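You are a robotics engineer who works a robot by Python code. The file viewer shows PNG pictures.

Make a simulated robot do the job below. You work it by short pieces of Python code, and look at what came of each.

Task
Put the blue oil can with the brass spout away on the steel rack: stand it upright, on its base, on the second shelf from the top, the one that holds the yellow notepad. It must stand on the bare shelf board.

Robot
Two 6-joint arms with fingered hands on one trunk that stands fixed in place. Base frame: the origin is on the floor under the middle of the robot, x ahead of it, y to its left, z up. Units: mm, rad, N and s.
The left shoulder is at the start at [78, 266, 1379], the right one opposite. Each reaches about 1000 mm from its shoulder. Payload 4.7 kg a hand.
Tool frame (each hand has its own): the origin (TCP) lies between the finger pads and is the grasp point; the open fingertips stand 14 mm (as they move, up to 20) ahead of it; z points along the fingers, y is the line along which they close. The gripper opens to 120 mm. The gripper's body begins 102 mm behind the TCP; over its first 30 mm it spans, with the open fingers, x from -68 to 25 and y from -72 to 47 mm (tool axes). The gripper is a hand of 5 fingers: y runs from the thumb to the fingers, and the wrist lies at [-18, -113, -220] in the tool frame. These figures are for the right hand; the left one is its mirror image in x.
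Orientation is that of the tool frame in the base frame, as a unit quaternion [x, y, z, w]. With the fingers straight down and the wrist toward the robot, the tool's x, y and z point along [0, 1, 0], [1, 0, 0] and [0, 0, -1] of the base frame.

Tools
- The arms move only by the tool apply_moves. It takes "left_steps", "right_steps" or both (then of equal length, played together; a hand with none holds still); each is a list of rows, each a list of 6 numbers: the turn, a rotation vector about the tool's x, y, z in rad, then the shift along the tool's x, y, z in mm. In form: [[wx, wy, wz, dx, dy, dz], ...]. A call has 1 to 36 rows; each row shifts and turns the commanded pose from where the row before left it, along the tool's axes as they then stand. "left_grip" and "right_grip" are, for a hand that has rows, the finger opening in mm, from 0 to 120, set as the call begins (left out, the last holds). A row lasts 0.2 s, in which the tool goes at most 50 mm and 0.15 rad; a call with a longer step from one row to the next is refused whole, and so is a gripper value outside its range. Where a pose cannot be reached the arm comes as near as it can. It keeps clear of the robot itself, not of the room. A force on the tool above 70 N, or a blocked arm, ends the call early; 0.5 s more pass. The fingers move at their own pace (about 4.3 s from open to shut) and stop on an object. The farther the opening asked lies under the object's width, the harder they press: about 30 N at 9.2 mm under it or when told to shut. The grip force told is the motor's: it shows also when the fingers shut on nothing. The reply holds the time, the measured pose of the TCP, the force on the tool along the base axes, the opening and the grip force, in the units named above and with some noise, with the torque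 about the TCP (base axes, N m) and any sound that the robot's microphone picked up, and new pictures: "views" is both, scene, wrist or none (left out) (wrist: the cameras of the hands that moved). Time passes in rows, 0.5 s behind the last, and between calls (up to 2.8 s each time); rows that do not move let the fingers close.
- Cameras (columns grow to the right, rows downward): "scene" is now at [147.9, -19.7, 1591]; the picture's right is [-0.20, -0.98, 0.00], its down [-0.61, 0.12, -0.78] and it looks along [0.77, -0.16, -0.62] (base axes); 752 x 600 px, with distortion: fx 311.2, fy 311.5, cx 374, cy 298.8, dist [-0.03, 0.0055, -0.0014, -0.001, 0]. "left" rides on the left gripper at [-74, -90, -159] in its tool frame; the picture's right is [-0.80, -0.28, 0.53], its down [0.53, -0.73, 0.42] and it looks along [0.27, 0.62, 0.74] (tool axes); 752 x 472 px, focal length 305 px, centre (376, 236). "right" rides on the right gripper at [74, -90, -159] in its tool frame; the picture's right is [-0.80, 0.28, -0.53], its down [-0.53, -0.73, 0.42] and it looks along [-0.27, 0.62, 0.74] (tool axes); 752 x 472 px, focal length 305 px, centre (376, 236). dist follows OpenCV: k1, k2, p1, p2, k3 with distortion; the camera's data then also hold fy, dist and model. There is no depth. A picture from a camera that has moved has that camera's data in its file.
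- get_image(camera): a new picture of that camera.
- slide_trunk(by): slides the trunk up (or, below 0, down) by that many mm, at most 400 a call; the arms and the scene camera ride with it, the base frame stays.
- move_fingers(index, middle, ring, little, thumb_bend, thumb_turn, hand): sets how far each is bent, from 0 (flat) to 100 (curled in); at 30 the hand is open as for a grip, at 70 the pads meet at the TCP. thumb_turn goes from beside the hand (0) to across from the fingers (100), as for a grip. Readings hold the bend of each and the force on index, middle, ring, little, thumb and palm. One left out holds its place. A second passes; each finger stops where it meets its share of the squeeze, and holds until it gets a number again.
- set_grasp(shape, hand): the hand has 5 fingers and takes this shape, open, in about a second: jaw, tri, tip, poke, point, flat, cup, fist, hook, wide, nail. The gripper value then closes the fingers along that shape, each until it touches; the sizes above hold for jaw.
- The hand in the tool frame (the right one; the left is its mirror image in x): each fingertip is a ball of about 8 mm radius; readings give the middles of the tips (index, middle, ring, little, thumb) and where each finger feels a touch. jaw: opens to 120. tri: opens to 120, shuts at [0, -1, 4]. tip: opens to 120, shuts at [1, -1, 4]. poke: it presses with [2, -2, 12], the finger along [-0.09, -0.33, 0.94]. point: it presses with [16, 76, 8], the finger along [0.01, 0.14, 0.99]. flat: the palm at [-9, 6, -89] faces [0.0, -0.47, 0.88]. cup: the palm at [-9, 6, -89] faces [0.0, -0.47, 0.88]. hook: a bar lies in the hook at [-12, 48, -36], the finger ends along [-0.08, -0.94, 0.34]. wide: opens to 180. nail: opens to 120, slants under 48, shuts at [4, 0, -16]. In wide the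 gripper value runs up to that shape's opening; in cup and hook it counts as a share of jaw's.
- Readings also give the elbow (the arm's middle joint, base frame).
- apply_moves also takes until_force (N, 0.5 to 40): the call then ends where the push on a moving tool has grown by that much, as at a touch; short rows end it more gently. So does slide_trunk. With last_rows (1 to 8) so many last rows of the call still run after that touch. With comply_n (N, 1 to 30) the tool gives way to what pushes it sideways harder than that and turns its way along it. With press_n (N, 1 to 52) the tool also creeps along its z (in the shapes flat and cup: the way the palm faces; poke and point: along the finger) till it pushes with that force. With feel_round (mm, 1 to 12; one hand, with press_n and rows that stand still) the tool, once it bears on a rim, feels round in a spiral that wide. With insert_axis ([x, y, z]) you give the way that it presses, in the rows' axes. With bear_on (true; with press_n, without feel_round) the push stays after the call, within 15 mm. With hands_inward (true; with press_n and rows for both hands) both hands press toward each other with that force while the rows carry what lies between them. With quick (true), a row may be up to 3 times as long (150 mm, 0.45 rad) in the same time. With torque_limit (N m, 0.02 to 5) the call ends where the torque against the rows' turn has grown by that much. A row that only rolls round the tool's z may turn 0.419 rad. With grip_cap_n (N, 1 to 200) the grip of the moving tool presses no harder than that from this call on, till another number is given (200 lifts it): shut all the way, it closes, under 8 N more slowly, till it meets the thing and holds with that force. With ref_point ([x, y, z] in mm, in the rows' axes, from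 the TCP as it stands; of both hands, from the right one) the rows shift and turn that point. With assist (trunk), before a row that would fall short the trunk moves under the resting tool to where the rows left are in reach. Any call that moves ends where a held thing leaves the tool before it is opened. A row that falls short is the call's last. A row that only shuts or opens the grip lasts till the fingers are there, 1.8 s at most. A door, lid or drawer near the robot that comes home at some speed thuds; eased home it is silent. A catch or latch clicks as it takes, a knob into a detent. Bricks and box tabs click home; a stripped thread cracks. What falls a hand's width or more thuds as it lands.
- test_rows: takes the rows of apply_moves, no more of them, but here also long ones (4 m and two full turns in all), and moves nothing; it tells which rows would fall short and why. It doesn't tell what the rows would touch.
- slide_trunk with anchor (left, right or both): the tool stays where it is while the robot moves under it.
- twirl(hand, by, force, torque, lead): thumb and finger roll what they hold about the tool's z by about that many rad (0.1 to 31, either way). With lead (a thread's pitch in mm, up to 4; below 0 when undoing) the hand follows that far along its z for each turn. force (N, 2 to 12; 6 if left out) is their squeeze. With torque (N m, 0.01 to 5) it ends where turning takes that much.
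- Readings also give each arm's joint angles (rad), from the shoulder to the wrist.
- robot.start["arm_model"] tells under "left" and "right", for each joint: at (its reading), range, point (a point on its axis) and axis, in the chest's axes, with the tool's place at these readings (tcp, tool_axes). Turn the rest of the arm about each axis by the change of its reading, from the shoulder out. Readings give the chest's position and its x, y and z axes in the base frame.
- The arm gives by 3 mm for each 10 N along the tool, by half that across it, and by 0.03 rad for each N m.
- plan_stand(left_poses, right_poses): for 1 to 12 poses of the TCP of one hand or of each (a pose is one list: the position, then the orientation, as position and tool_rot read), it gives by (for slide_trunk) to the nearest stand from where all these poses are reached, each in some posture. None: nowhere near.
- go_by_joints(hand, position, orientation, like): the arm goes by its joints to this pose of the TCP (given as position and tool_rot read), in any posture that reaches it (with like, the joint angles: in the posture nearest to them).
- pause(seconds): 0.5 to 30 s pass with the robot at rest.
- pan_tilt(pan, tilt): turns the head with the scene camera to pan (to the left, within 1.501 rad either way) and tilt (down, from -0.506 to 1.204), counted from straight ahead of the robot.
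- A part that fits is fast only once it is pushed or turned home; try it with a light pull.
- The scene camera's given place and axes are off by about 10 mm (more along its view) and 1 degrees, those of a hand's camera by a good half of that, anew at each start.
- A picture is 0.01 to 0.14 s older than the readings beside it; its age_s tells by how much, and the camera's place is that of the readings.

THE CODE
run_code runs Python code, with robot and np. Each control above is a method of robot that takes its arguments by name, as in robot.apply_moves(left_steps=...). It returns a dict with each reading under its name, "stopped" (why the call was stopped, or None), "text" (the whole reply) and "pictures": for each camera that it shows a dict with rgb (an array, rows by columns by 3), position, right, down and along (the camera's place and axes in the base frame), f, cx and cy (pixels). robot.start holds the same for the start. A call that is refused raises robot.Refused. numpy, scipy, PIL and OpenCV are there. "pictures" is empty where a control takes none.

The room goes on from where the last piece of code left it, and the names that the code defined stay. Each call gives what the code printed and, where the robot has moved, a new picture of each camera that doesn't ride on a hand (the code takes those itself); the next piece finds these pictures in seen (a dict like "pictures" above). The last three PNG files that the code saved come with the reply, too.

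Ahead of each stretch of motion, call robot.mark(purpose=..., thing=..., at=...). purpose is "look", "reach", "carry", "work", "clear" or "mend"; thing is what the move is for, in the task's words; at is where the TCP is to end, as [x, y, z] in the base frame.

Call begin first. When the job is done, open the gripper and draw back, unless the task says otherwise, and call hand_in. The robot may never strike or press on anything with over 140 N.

Request:
begin()

```text
The code runs in /workdir/runs/start0.
clock: 0.0
left_position: [449.8, 407.5, 1488.1]
left_tool_rot: [0.707, 0.707, 0.0, 0.0]
left_force: [0.6, -0.2, 0.1]
left_torque: [-0.02, -0.04, 0.0]
left_grip_width: 119.5
left_grasp_force: 0.0
left_shape: jaw
left_bend: [30.0, 30.0, 30.0, 30.0, 30.0, 97.0]
left_finger forces: [0.0, 0.1, 0.0, 0.0, 0.0, 0.0]
left_fingertips: [[-7.0, 68.1, 3.8], [13.2, 68.1, 4.5], [33.2, 69.6, -0.2], [51.4, 66.0, -21.9], [0.2, -69.4, 3.5]]
left_joint angles: [0.356, 2.449, 0.0, 2.073, 2.203, -0.927, 0.529]
left_elbow: [28.4, 540.0, 1704.2]
right_position: [263.9, -345.0, 1488.9]
right_tool_rot: [0.707, 0.708, 0.0, -0.001]
right_force: [-0.5, 0.1, 1.0]
right_torque: [-0.01, -0.05, -0.01]
right_grip_width: 119.8
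right_grasp_force: 0.1
right_shape: jaw
right_bend: [30.0, 30.0, 30.0, 30.0, 30.0, 97.0]
right_finger forces: [0.0, 0.1, 0.0, 0.0, 0.0, 0.0]
right_fingertips: [[7.5, 68.2, 4.2], [-13.2, 68.6, 4.2], [-32.6, 68.9, -0.1], [-50.8, 67.1, -21.1], [0.3, -69.3, 2.5]]
right_joint angles: [1.103, 2.243, 0.0, 2.416, -0.836, 1.438, -2.196]
right_elbow: [-32.5, -615.6, 1599.7]
trunk travel left (down, up): [-854.0, 86.0]
chest position: [0.3, -0.5, 1377.3]
chest axes: [[1.0, 0.0, -0.0012], [0.0, 1.0, 0.0001], [0.0012, -0.0001, 1.0]]
head pan, tilt: [-0.202, 0.668]
at 0 s; pictures: scene
```

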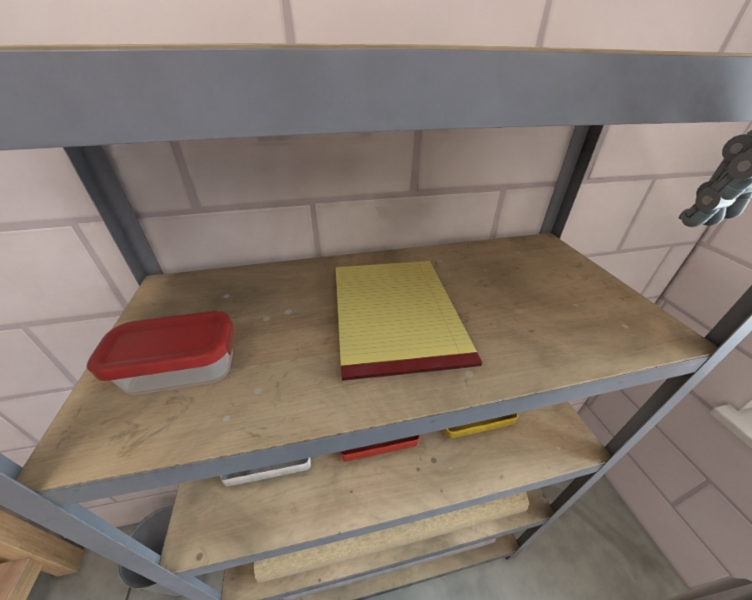

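```python
from PIL import Image
import json
def save(p,name,scale=1):
    im=Image.fromarray(p['rgb'])
    if scale!=1: im=im.resize((int(im.width*scale),int(im.height*scale)),Image.LANCZOS)
    im.save(name)
print(robot.start.keys())
print(robot.start['arm_model'])
P0=robot.start['pictures']['scene']
print({k:v for k,v in P0.items() if k!='rgb'})
L0=robot.get_image(camera='left')['pictures']['left']
R0=robot.get_image(camera='right')['pictures']['right']
save(L0,'l.png');save(R0,'r.png');save(P0,'s.png',2)
```

```text
dict_keys(['stopped', 'text', 'clock', 'left_position', 'left_tool_rot', 'left_force', 'left_torque', 'left_grip_width', 'left_grasp_force', 'left_shape', 'left_bend', 'left_finger forces', 'left_fingertips', 'left_joint angles', 'left_elbow', 'right_position', 'right_tool_rot', 'right_force', 'right_torque', 'right_grip_width', 'right_grasp_force', 'right_shape', 'right_bend', 'right_finger forces', 'right_fingertips', 'right_joint angles', 'right_elbow', 'trunk travel left (down, up)', 'chest position', 'chest axes', 'head pan, tilt', 'pictures', 'arm_model'])
{'left': {'at': [0.35675, 2.4487, 0.0, 2.0738, 2.20208, -0.92729, 0.52849], 'range': [[-1.15192, 2.96706], [-0.40143, 2.56563], [0.0, 0.0], [0.03491, 2.51327], [-2.86234, 2.86234], [-2.00713, 2.00713], [-3.00197, 3.00197]], 'point': [[68.3, 191.4, 0.4], [76.1, 266.5, 1.7], [51.6, 349.6, 96.1], [24.6, 540.2, 327.0], [129.1, 515.0, 346.6], [331.5, 425.6, 332.9], [364.7, 425.6, 289.1]], 'axis': [[0.0004, -0.9554, -0.2955], [0.9366, -0.1032, 0.3347], [0.0, 0.0, 0.0], [0.2932, 0.7538, -0.588], [-0.913, 0.4032, 0.0617], [-0.402, -0.8637, -0.3041], [-0.6032, 0.0, 0.7976]], 'slides': [False, False, False, False, False, False, False], 'tcp': [445.3, 407.7, 112.8], 'tool_axes': [[-0.0001, 1.0, -0.0001], [1.0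, 0.0001, 0.0018], [0.0018, -0.0001, -1.0]]}, 'right': {'at': [1.10287, 2.2424, 0.0, 2.41571, -0.83549, 1.43833, -2.19493], 'range': [[-1.15192, 2.96706], [-0.40143, 2.56563], [0.0, 0.0], [0.03491, 2.51327], [-2.86234, 2.86234], [-2.00713, 2.00713], [-3.00197, 3.00197]], 'point': [[68.3, -191.2, 0.4], [88.2, -263.1, 12.2], [46.7, -370.9, 67.4], [-35.8, -614.0, 224.0], [24.6, -541.7, 279.4], [144.7, -363.3, 333.4], [177.8, -363.3, 289.5]], 'axis': [[-0.0004, -0.9553, 0.2956], [-0.45, -0.2638, -0.8532], [0.0, 0.0, 0.0], [-0.832, 0.471, 0.2931], [0.5414, 0.8047, 0.2437], [-0.6479, 0.584, -0.4889], [0.6025, 0.0003, -0.7981]], 'slides': [False, False, False, False, False, False, False], 'tcp': [258.3, -345.4, 113.2], 'tool_axes': [[-0.0006, 1.0, 0.0], [1.0, 0.0006, 0.0009], [0.0009, 0.0, -1.0]]}}
{'position': array([ 147.9,  -19.7, 1591. ]), 'right': array([-2.007e-01, -9.796e-01,  2.000e-04]), 'down': array([-0.6079,  0.1244, -0.7842]), 'along': array([ 0.7683, -0.1575, -0.6205]), 'f': 311.2, 'cx': 374.0, 'cy': 298.8, 'fy': 311.5, 'dist': array([-0.03  ,  0.0055, -0.0014, -0.001 ,  0.    ]), 'model': 'radial', 'age_s': 0.048}
at 0 s; pictures: l.png, r.png, s.png
```

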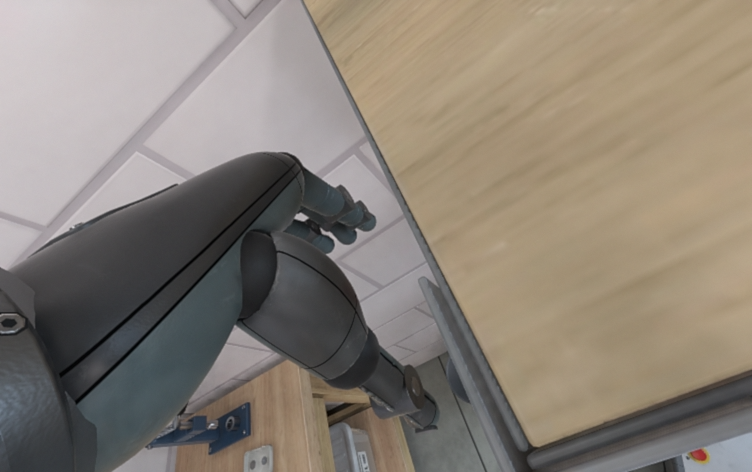

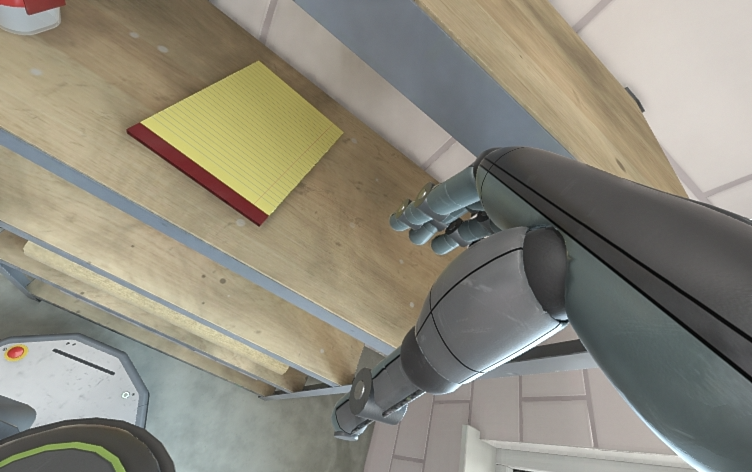

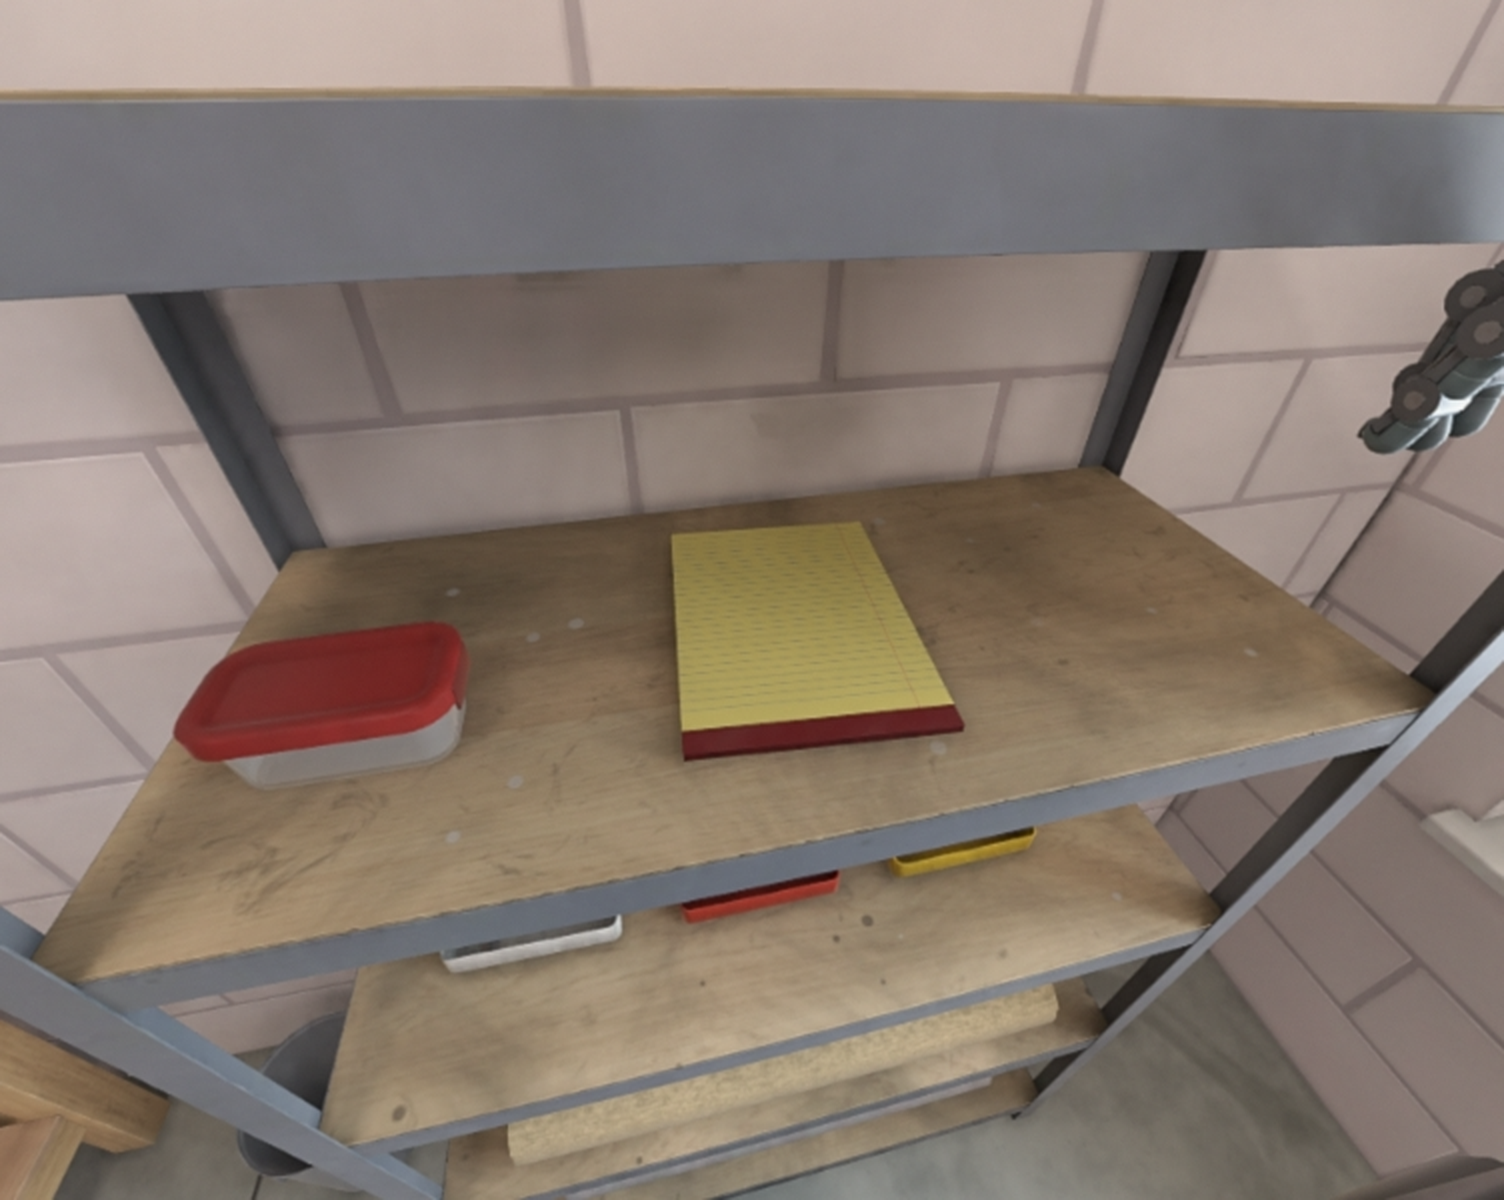

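```python
robot.mark(purpose="look",thing="blue oil can",at=robot.start['left_position'])
r=robot.pan_tilt(pan=1.25,tilt=0.7)
P1=r['pictures']['scene'];save(P1,'s.png',2)
print({k:v for k,v in P1.items() if k!='rgb'})
```

```text
{'position': array([  82.3,   91.6, 1588.1]), 'right': array([ 0.9488, -0.3159, -0.0011]), 'down': array([-0.2042, -0.6105, -0.7652]), 'along': array([ 0.2411,  0.7263, -0.6438]), 'f': 311.2, 'cx': 374.0, 'cy': 298.8, 'fy': 311.5, 'dist': array([-0.03  ,  0.0055, -0.0014, -0.001 ,  0.    ]), 'model': 'radial', 'age_s': 0.049}
at 2 s; pictures: scene, s.png
```

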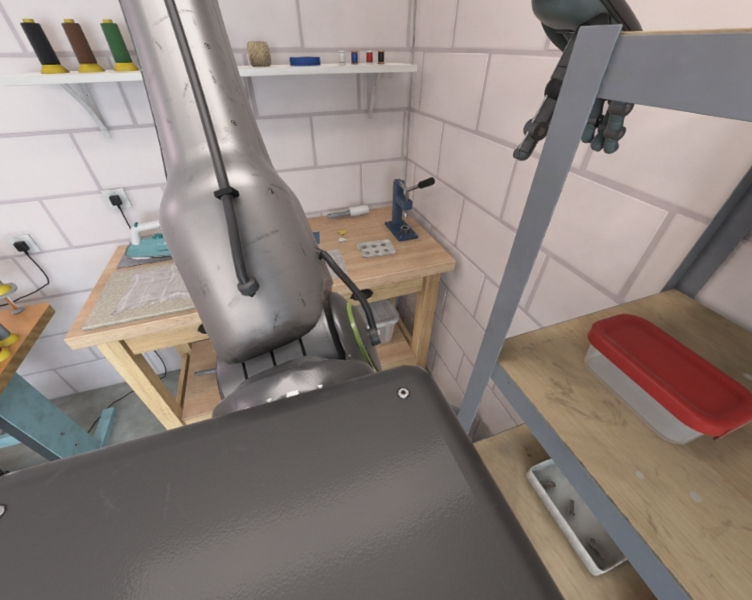

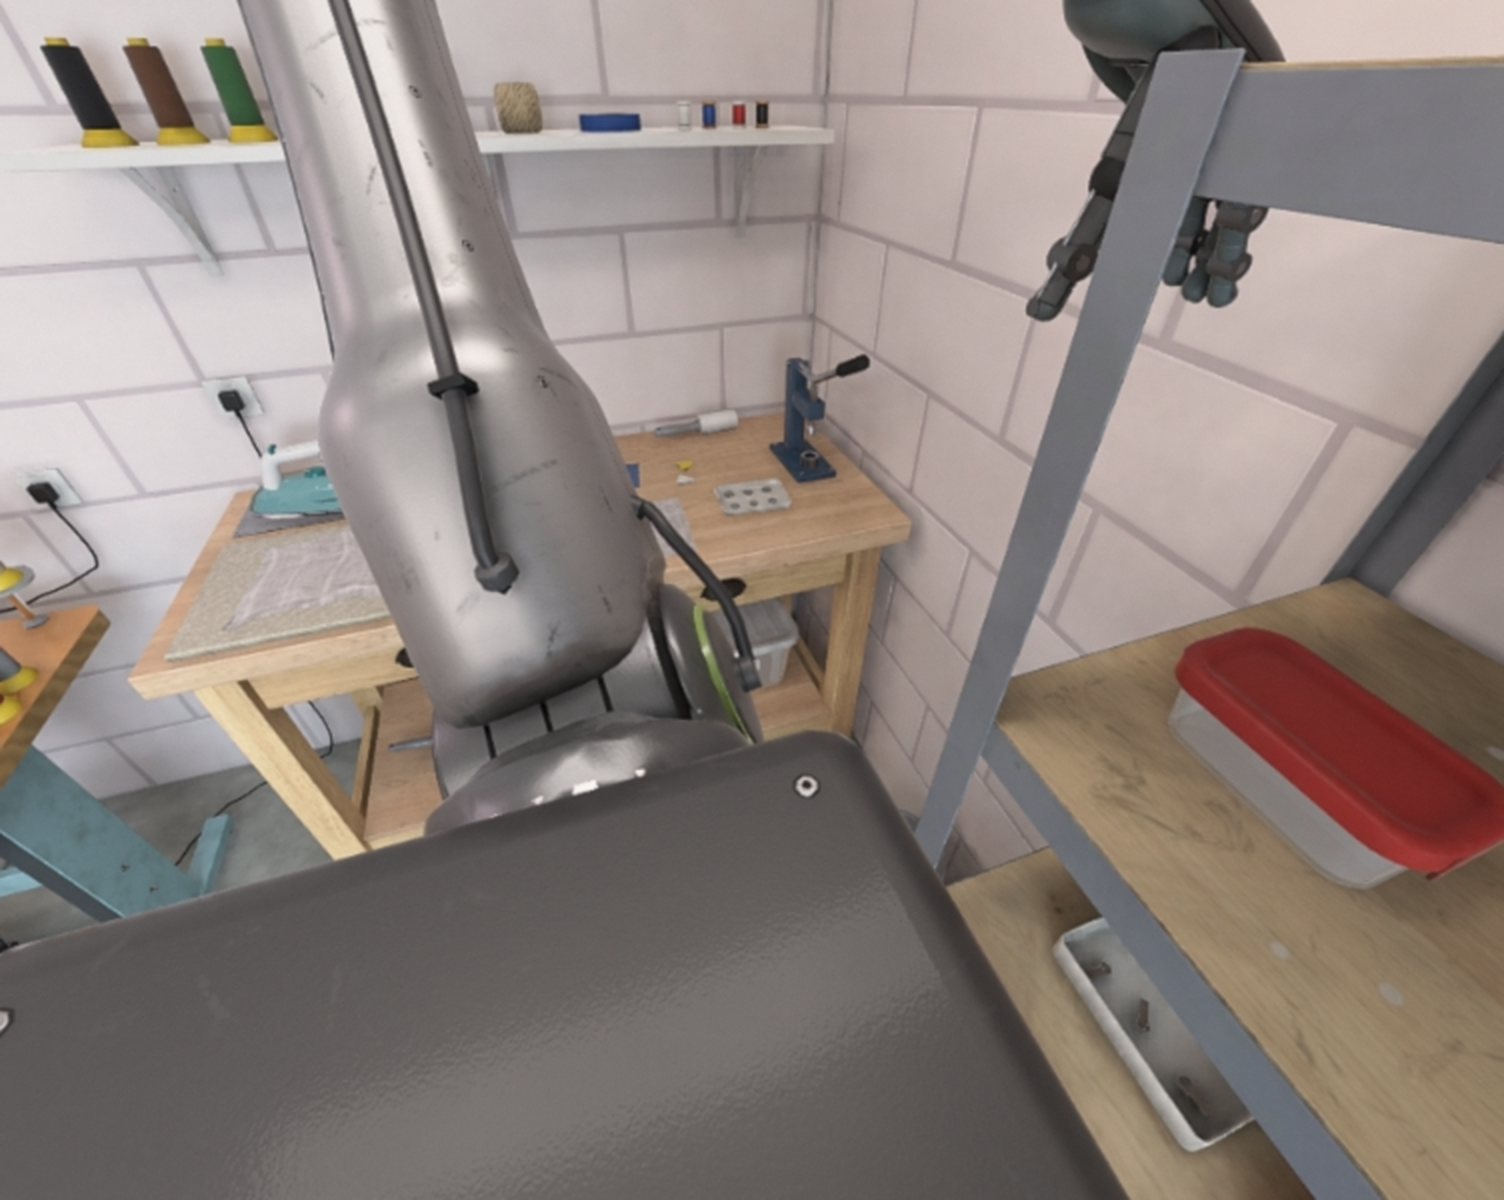

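```python
robot.mark(purpose="look",thing="blue oil can",at=robot.start['right_position'])
r=robot.pan_tilt(pan=-1.3,tilt=0.65)
P2=r['pictures']['scene'];save(P2,'s.png',2)
print({k:v for k,v in P2.items() if k!='rgb'})
```

```text
{'position': array([  78.4,  -95.3, 1593. ]), 'right': array([-0.9633, -0.2685,  0.0011]), 'down': array([-0.1631,  0.5819, -0.7967]), 'along': array([ 0.2133, -0.7676, -0.6043]), 'f': 311.2, 'cx': 374.0, 'cy': 298.8, 'fy': 311.5, 'dist': array([-0.03  ,  0.0055, -0.0014, -0.001 ,  0.    ]), 'model': 'radial', 'age_s': 0.045}
at 5 s; pictures: scene, s.png
```

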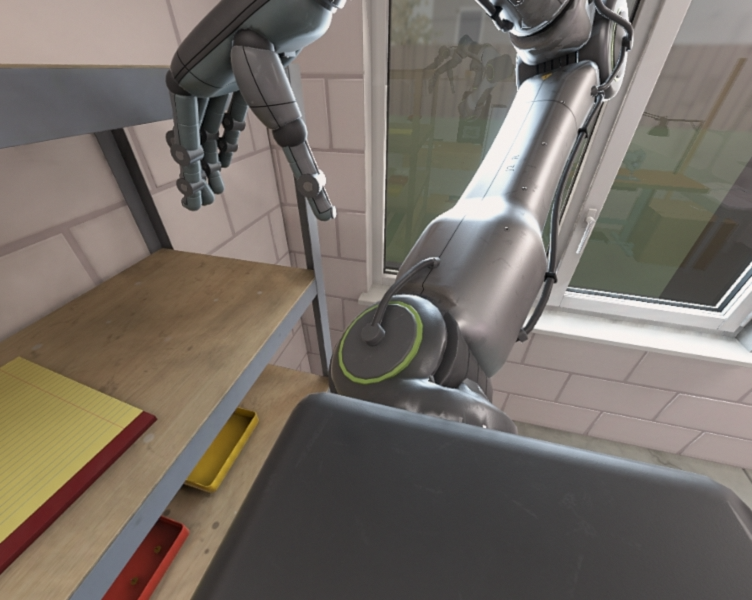

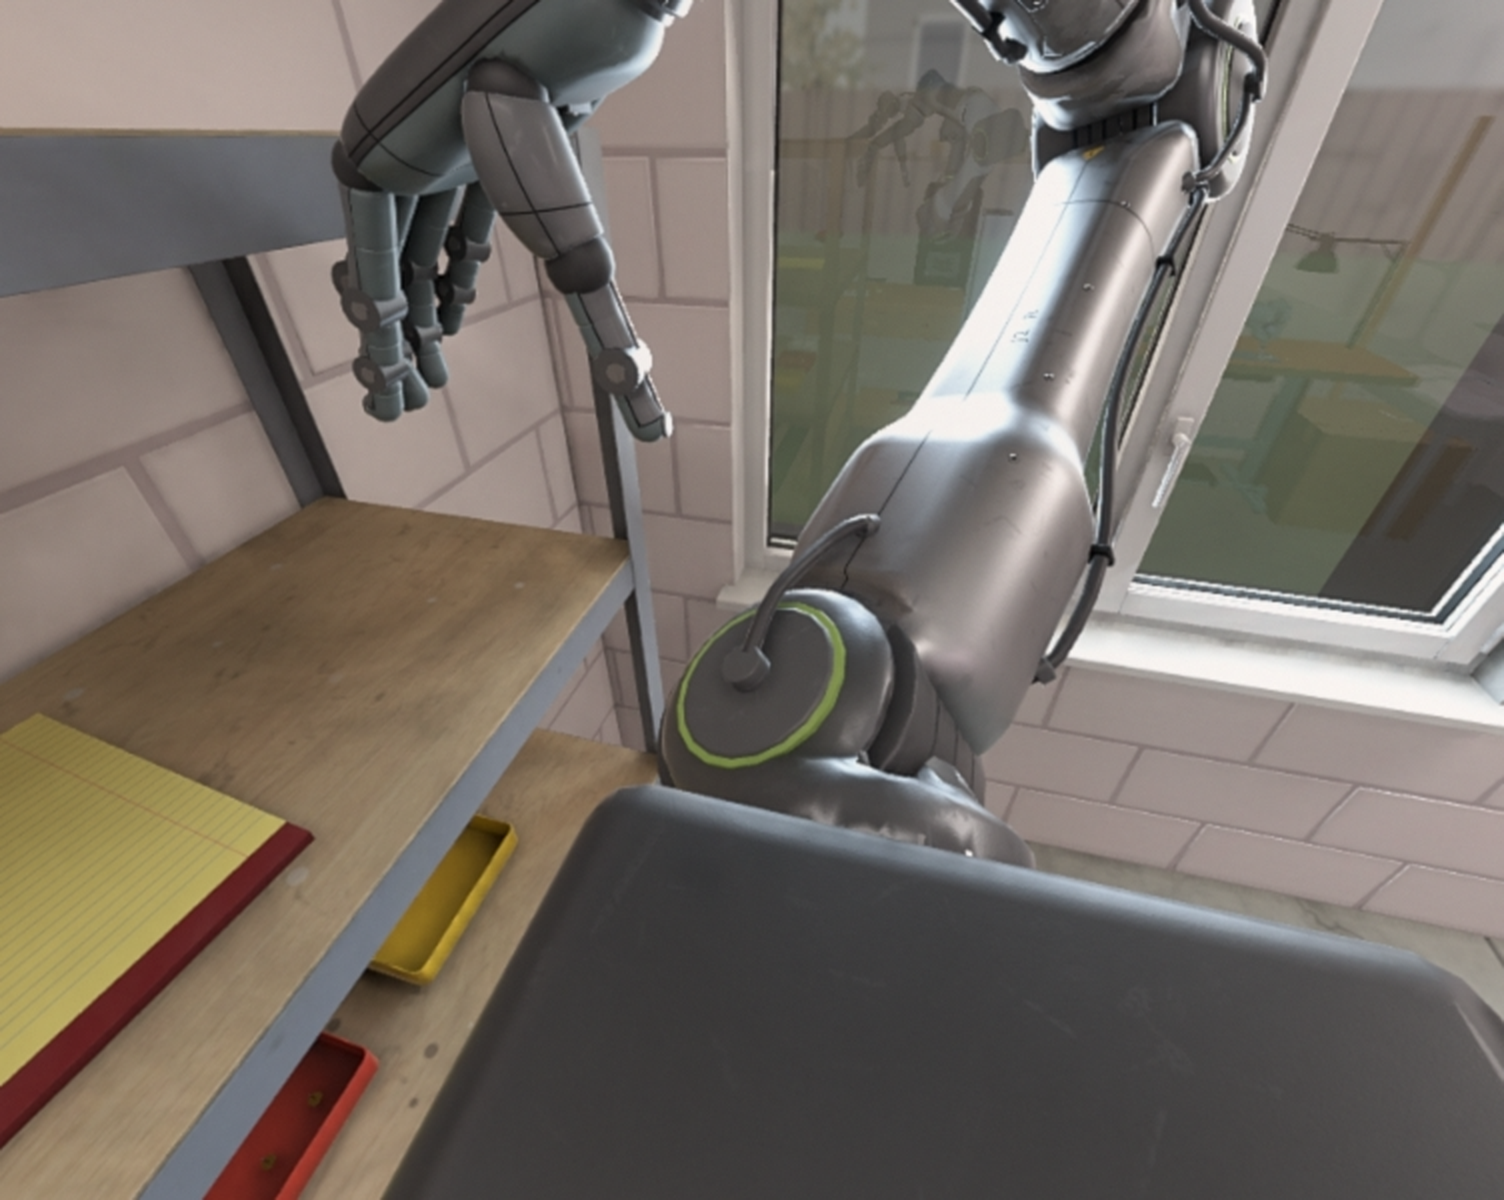

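```python
robot.mark(purpose="look",thing="blue oil can",at=robot.start['right_position'])
r=robot.pan_tilt(pan=-0.15,tilt=0.1)
P3=r['pictures']['scene'];save(P3,'s.png',2)
print({k:v for k,v in P3.items() if k!='rgb'})
```

```text
{'position': array([ 157.8,  -16.2, 1650.8]), 'right': array([-1.507e-01, -9.886e-01,  1.000e-04]), 'down': array([-0.1004,  0.0152, -0.9948]), 'along': array([ 0.9835, -0.1499, -0.1016]), 'f': 311.2, 'cx': 374.0, 'cy': 298.8, 'fy': 311.5, 'dist': array([-0.03  ,  0.0055, -0.0014, -0.001 ,  0.    ]), 'model': 'radial', 'age_s': 0.046}
at 6 s; pictures: scene, s.png
```

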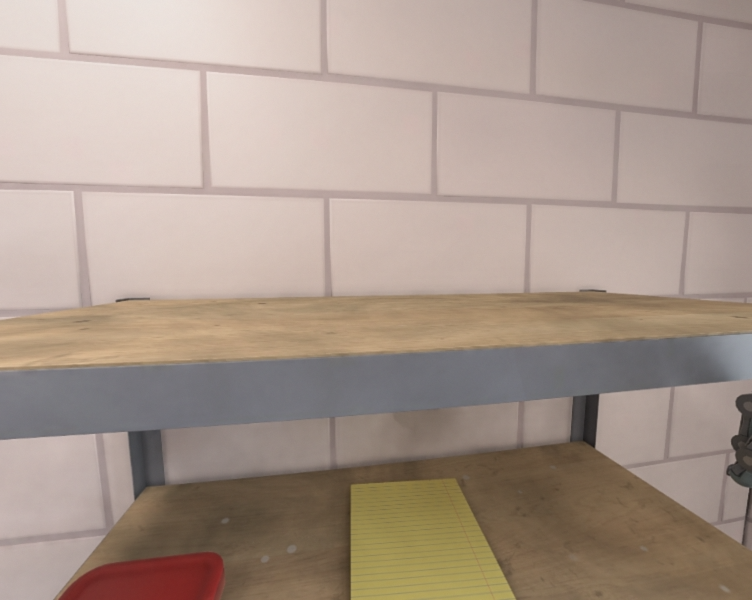

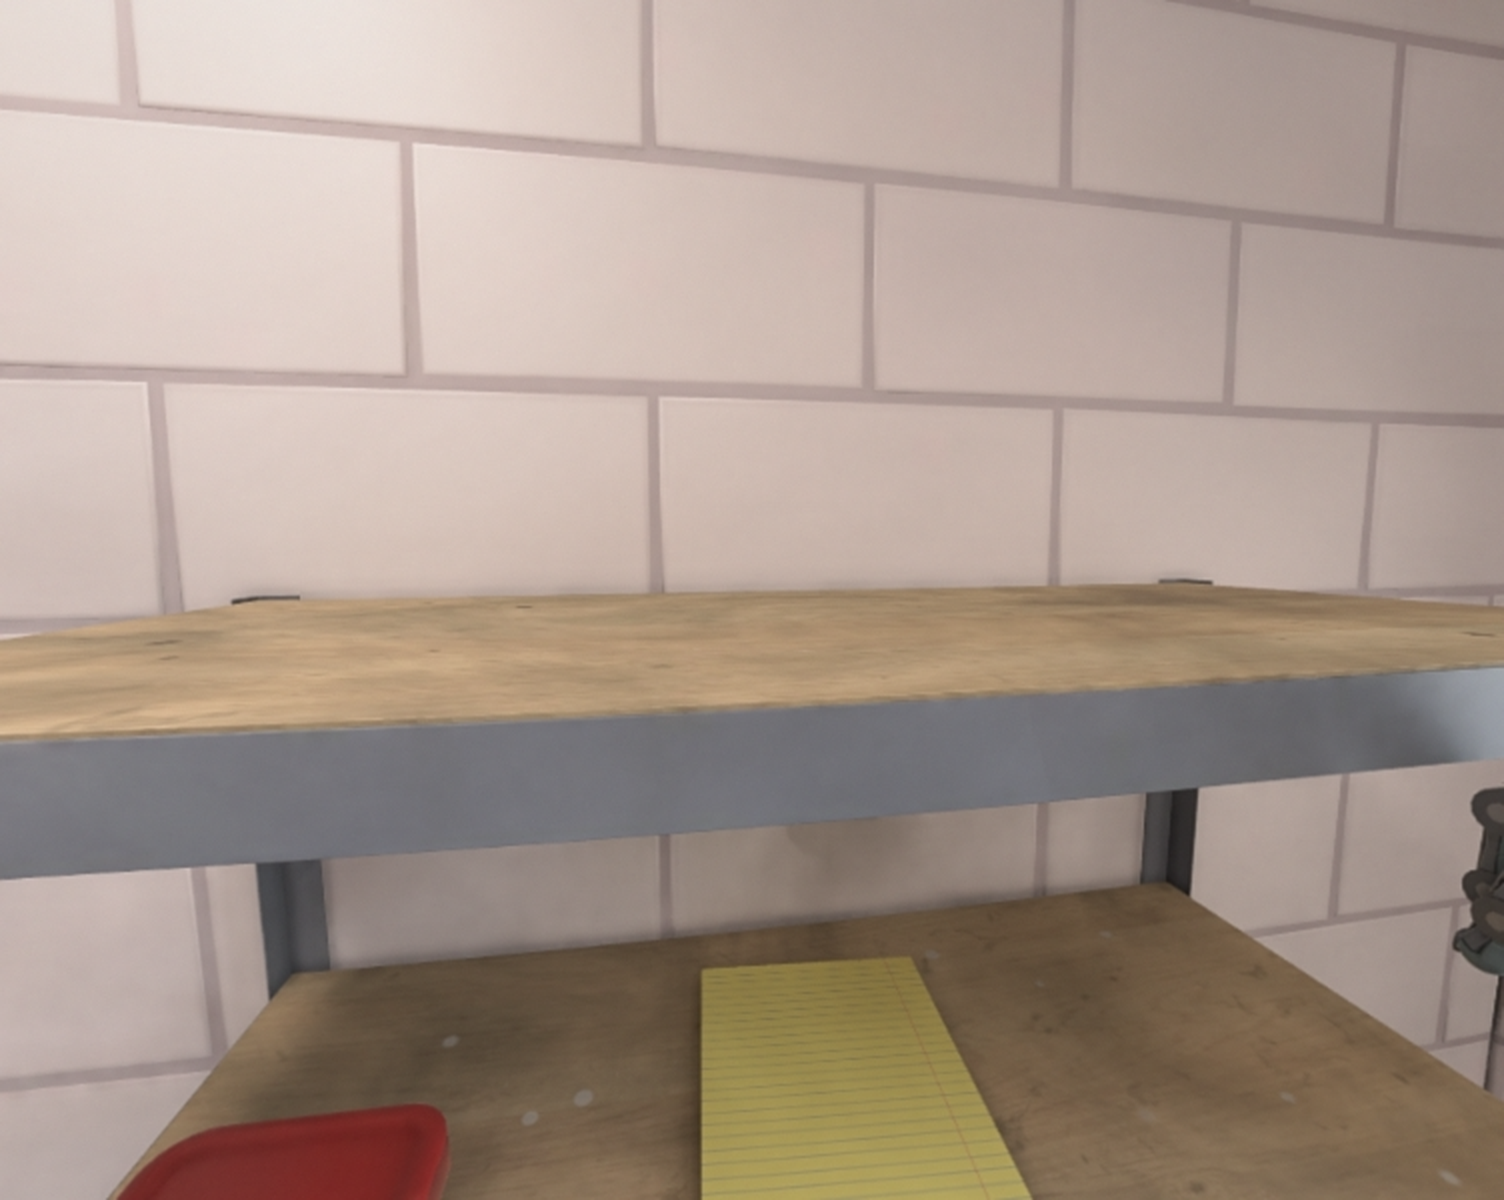

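```python
import cv2
def ray(p,u,v):
    K=np.array([[p['f'],0,p['cx']],[0,p.get('fy',p['f']),p['cy']],[0,0,1]])
    d=np.array(p.get('dist',np.zeros(5)),float)
    xy=cv2.undistortPoints(np.array([[[u,v]]],float),K,d)[0,0]
    w=np.array(p['right'])*xy[0]+np.array(p['down'])*xy[1]+np.array(p['along'])
    return np.array(p['position'],float),w/np.linalg.norm(w)
def proj(p,X):
    X=np.atleast_2d(np.array(X,float))-p['position']
    C=np.stack([X@p['right'],X@p['down'],X@p['along']],1)
    K=np.array([[p['f'],0,p['cx']],[0,p.get('fy',p['f']),p['cy']],[0,0,1]])
    d=np.array(p.get('dist',np.zeros(5)),float)
    return cv2.projectPoints(C,np.zeros(3),np.zeros(3),K,d)[0][:,0]
def tri(*obs):
    A=np.zeros((3,3));b=np.zeros(3);rs=[]
    for p,u,v in obs:
        o,w=ray(p,u,v);M=np.eye(3)-np.outer(w,w);A+=M;b+=M@o;rs.append((o,M))
    X=np.linalg.solve(A,b)
    return X.round(1),[round(np.linalg.norm(M@(X-o)),1) for o,M in rs]
def onz(p,u,v,z):
    o,w=ray(p,u,v);return (o+w*(z-o[2])/w[2]).round(1)
def crop(p,box,name,s=4):
    im=Image.fromarray(p['rgb']).crop(box);im.resize((im.width*s,im.height*s),Image.BICUBIC).save(name)
print('pad FR',tri((P0,481,364),(P2,157,418),(R0,261,226)))
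print('pad BR',tri((P0,430.5,261),(P2,20,357),(R0,343,132),(P3,456,478.5)))
print('pad BL',tri((P0,335.5,267),(R0,259,61),(P3,351,484)))
print('pad FL',tri((P0,342,379),(R0,127,131)))
print('shelf BR',tri((P0,552,233),(P2,163,249),(P3,583,441.5)))
print('shelf FR',tri((P0,718,347),(P2,315,271)))
print('shelf BL',tri((P0,146,275),(P1,674,289),(P3,145,486)))
print('shelf FL',tri((P0,17,478),(P1,505,340)))
crop(P2,(380,0,752,320),'a.png',4)
crop(R0,(0,230,400,472),'b.png',4)
crop(L0,(130,300,752,472),'c.png',2)
```

```text
pad FR (array([ 426.8, -245.7, 1209.4]), [np.float64(3.0), np.float64(3.6), np.float64(1.7)])
pad BR (array([ 720. , -268.7, 1219.4]), [np.float64(1.1), np.float64(6.5), np.float64(3.7), np.float64(5.0)])
pad BL (array([ 750.8,  -56.4, 1210.4]), [np.float64(2.2), np.float64(3.9), np.float64(4.2)])
pad FL (array([ 442.6,  -30.4, 1212.7]), [np.float64(3.4), np.float64(3.4)])
shelf BR (array([ 770.3, -618. , 1229.9]), [np.float64(0.2), np.float64(4.0), np.float64(4.0)])
shelf FR (array([ 353. , -608.4, 1239.2]), [np.float64(2.2), np.float64(2.2)])
shelf BL (array([ 770.2,  341.6, 1228.3]), [np.float64(0.8), np.float64(0.4), np.float64(0.9)])
shelf FL (array([ 345.2,  309.6, 1263.6]), [np.float64(4.4), np.float64(4.4)])
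at 6 s; pictures: a.png, b.png, c.png
```

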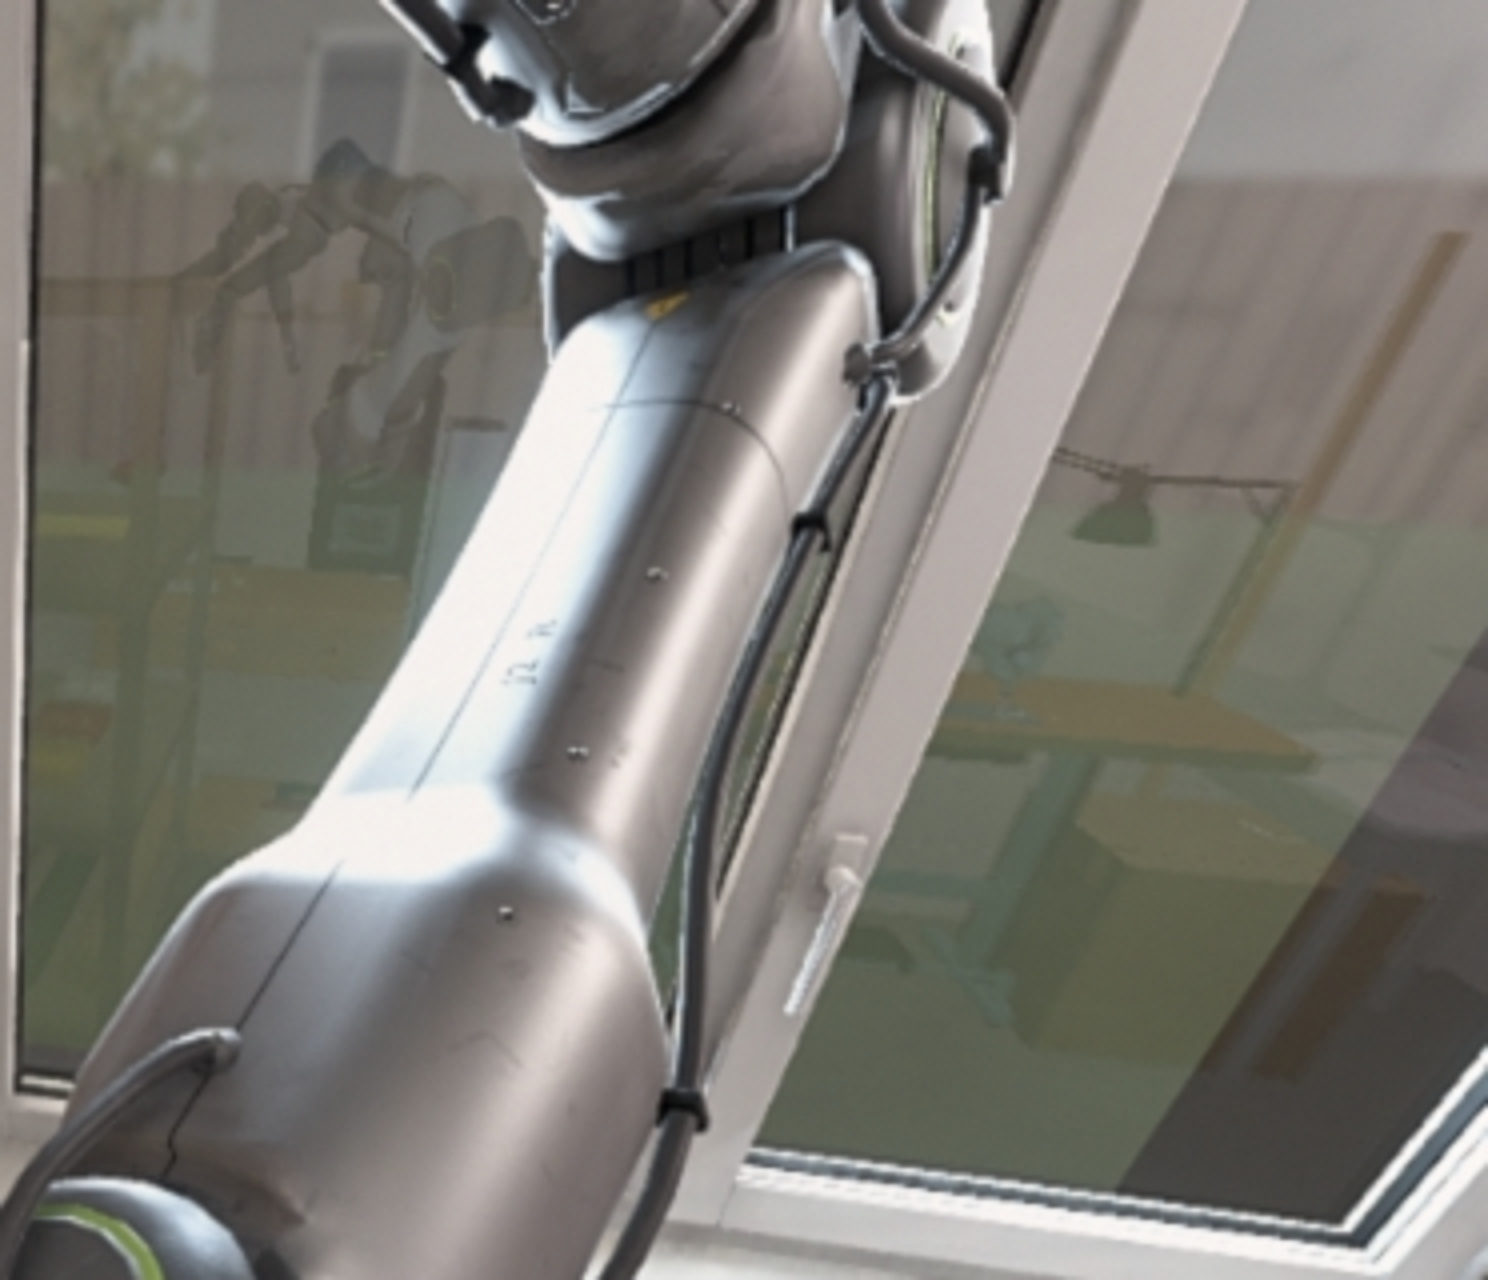

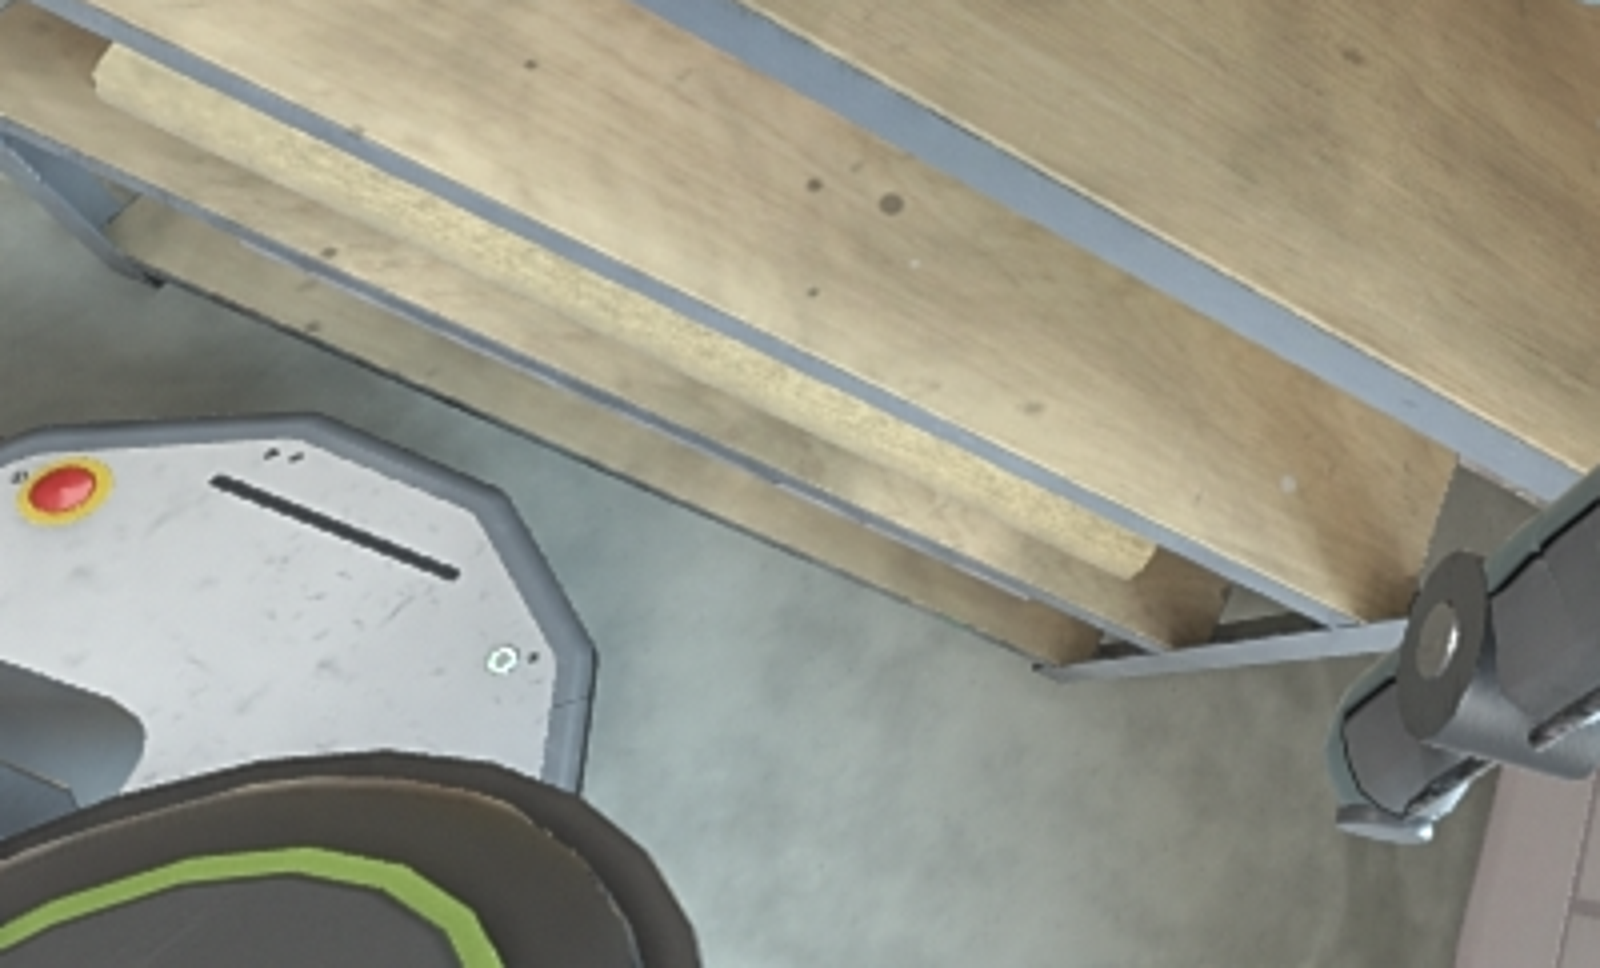

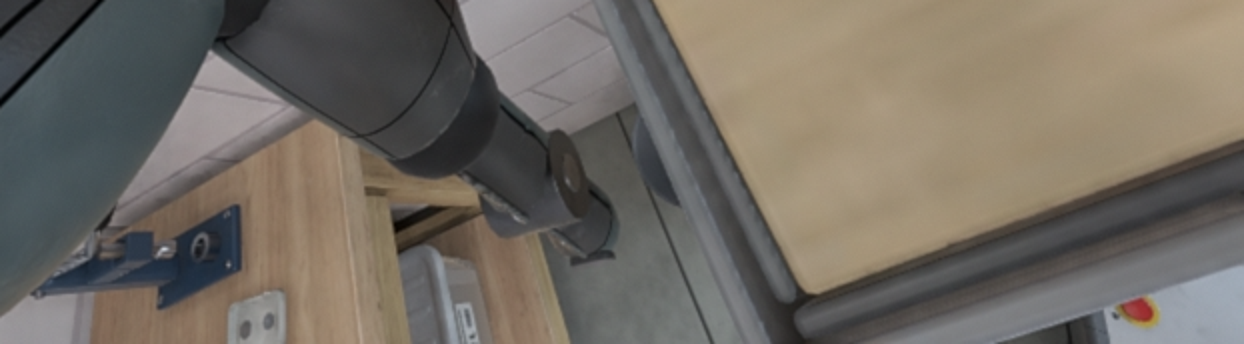

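```python
print('bench corner',tri((P1,455,261),(L0,288,361)))
print('press base corner',tri((P1,417,236),(L0,249,403)))
print('press base corner',tri((P1,399,240),(L0,250,435)))
for z in (800,850,900):
    print(z,[onz(P1,*uv,z) for uv in [(455,261),(66,341),(120,246),(400,207),(316,238)]])
crop(P1,(280,160,480,380),'a.png',6)
crop(P1,(40,200,280,440),'b.png',5)
```

```text
bench corner (array([ 801.2, 1110.8,  813.7]), [np.float64(8.9), np.float64(8.9)])
press base corner (array([ 707.5, 1289.4,  852.5]), [np.float64(10.3), np.float64(10.3)])
press base corner (array([ 612. , 1289.8,  848.7]), [np.float64(7.7), np.float64(7.7)])
800 [array([ 816.8, 1118.5,  800. ]), array([-704.1, 1101. ,  800. ]), array([-704.1, 1774.5,  800. ]), array([ 800.5, 1750.8,  800. ]), array([ 248.2, 1534.2,  800. ])]
850 [array([ 770.2, 1053.3,  850. ]), array([-654.2, 1036.9,  850. ]), array([-654.2, 1667.7,  850. ]), array([ 754.9, 1645.5,  850. ]), array([ 237.7, 1442.6,  850. ])]
900 [array([723.6, 988.2, 900. ]), array([-604.3,  972.9,  900. ]), array([-604.3, 1560.9,  900. ]), array([ 709.3, 1540.3,  900. ]), array([ 227.1, 1351.1,  900. ])]
at 6 s; pictures: a.png, b.png
```

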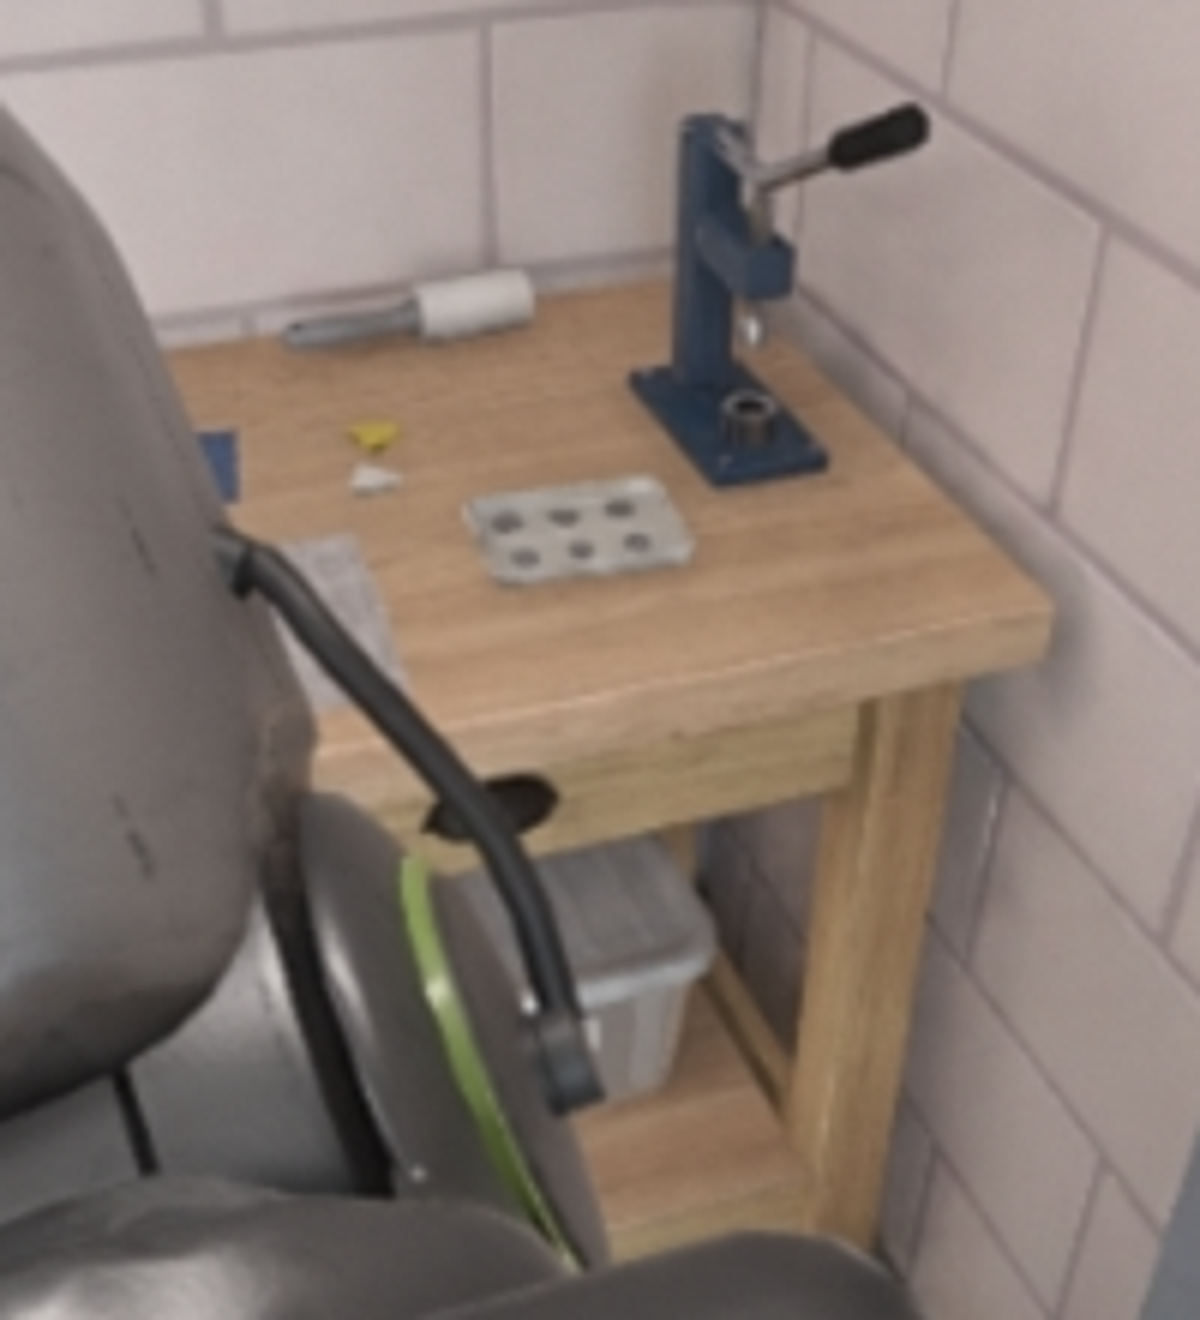

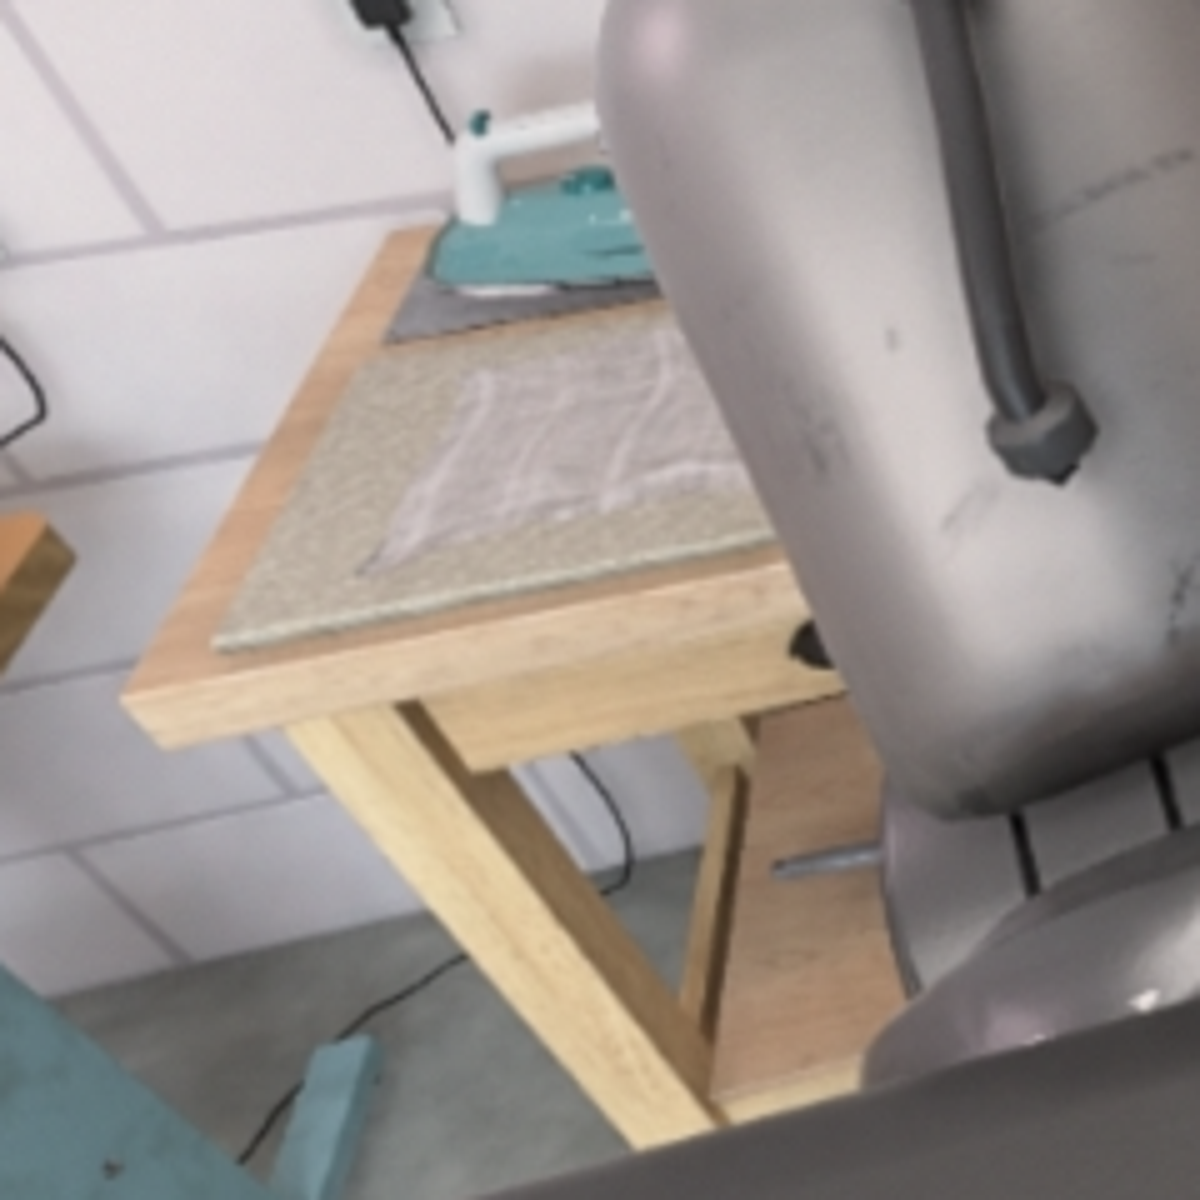

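```python
from PIL import ImageDraw
def overlay(p,lines,name,s=2):
    im=Image.fromarray(p['rgb']).resize((p['rgb'].shape[1]*s,p['rgb'].shape[0]*s),Image.BICUBIC);d=ImageDraw.Draw(im)
    for L in lines:
        L=np.array(L,float)
        C=(L-p['position']);z=C@p['along']
        if (z<20).any() or (np.hypot(C@p['right'],C@p['down'])/z>2).any(): continue
        q=(proj(p,L)+0.5)*s
        d.line([tuple(a) for a in q],fill=(255,0,0),width=1)
    im.save(name);return im
ls=[[[x,y,1590],[x,y,1720]] for x in (400,450,500) for y in (-350,-400,-450,-500,-550,-600)]
overlay(P2,ls,'a.png');overlay(R0,ls,'b.png');overlay(P3,ls,'c.png',1)
```

```text
at 6 s; pictures: a.png, b.png, c.png
```

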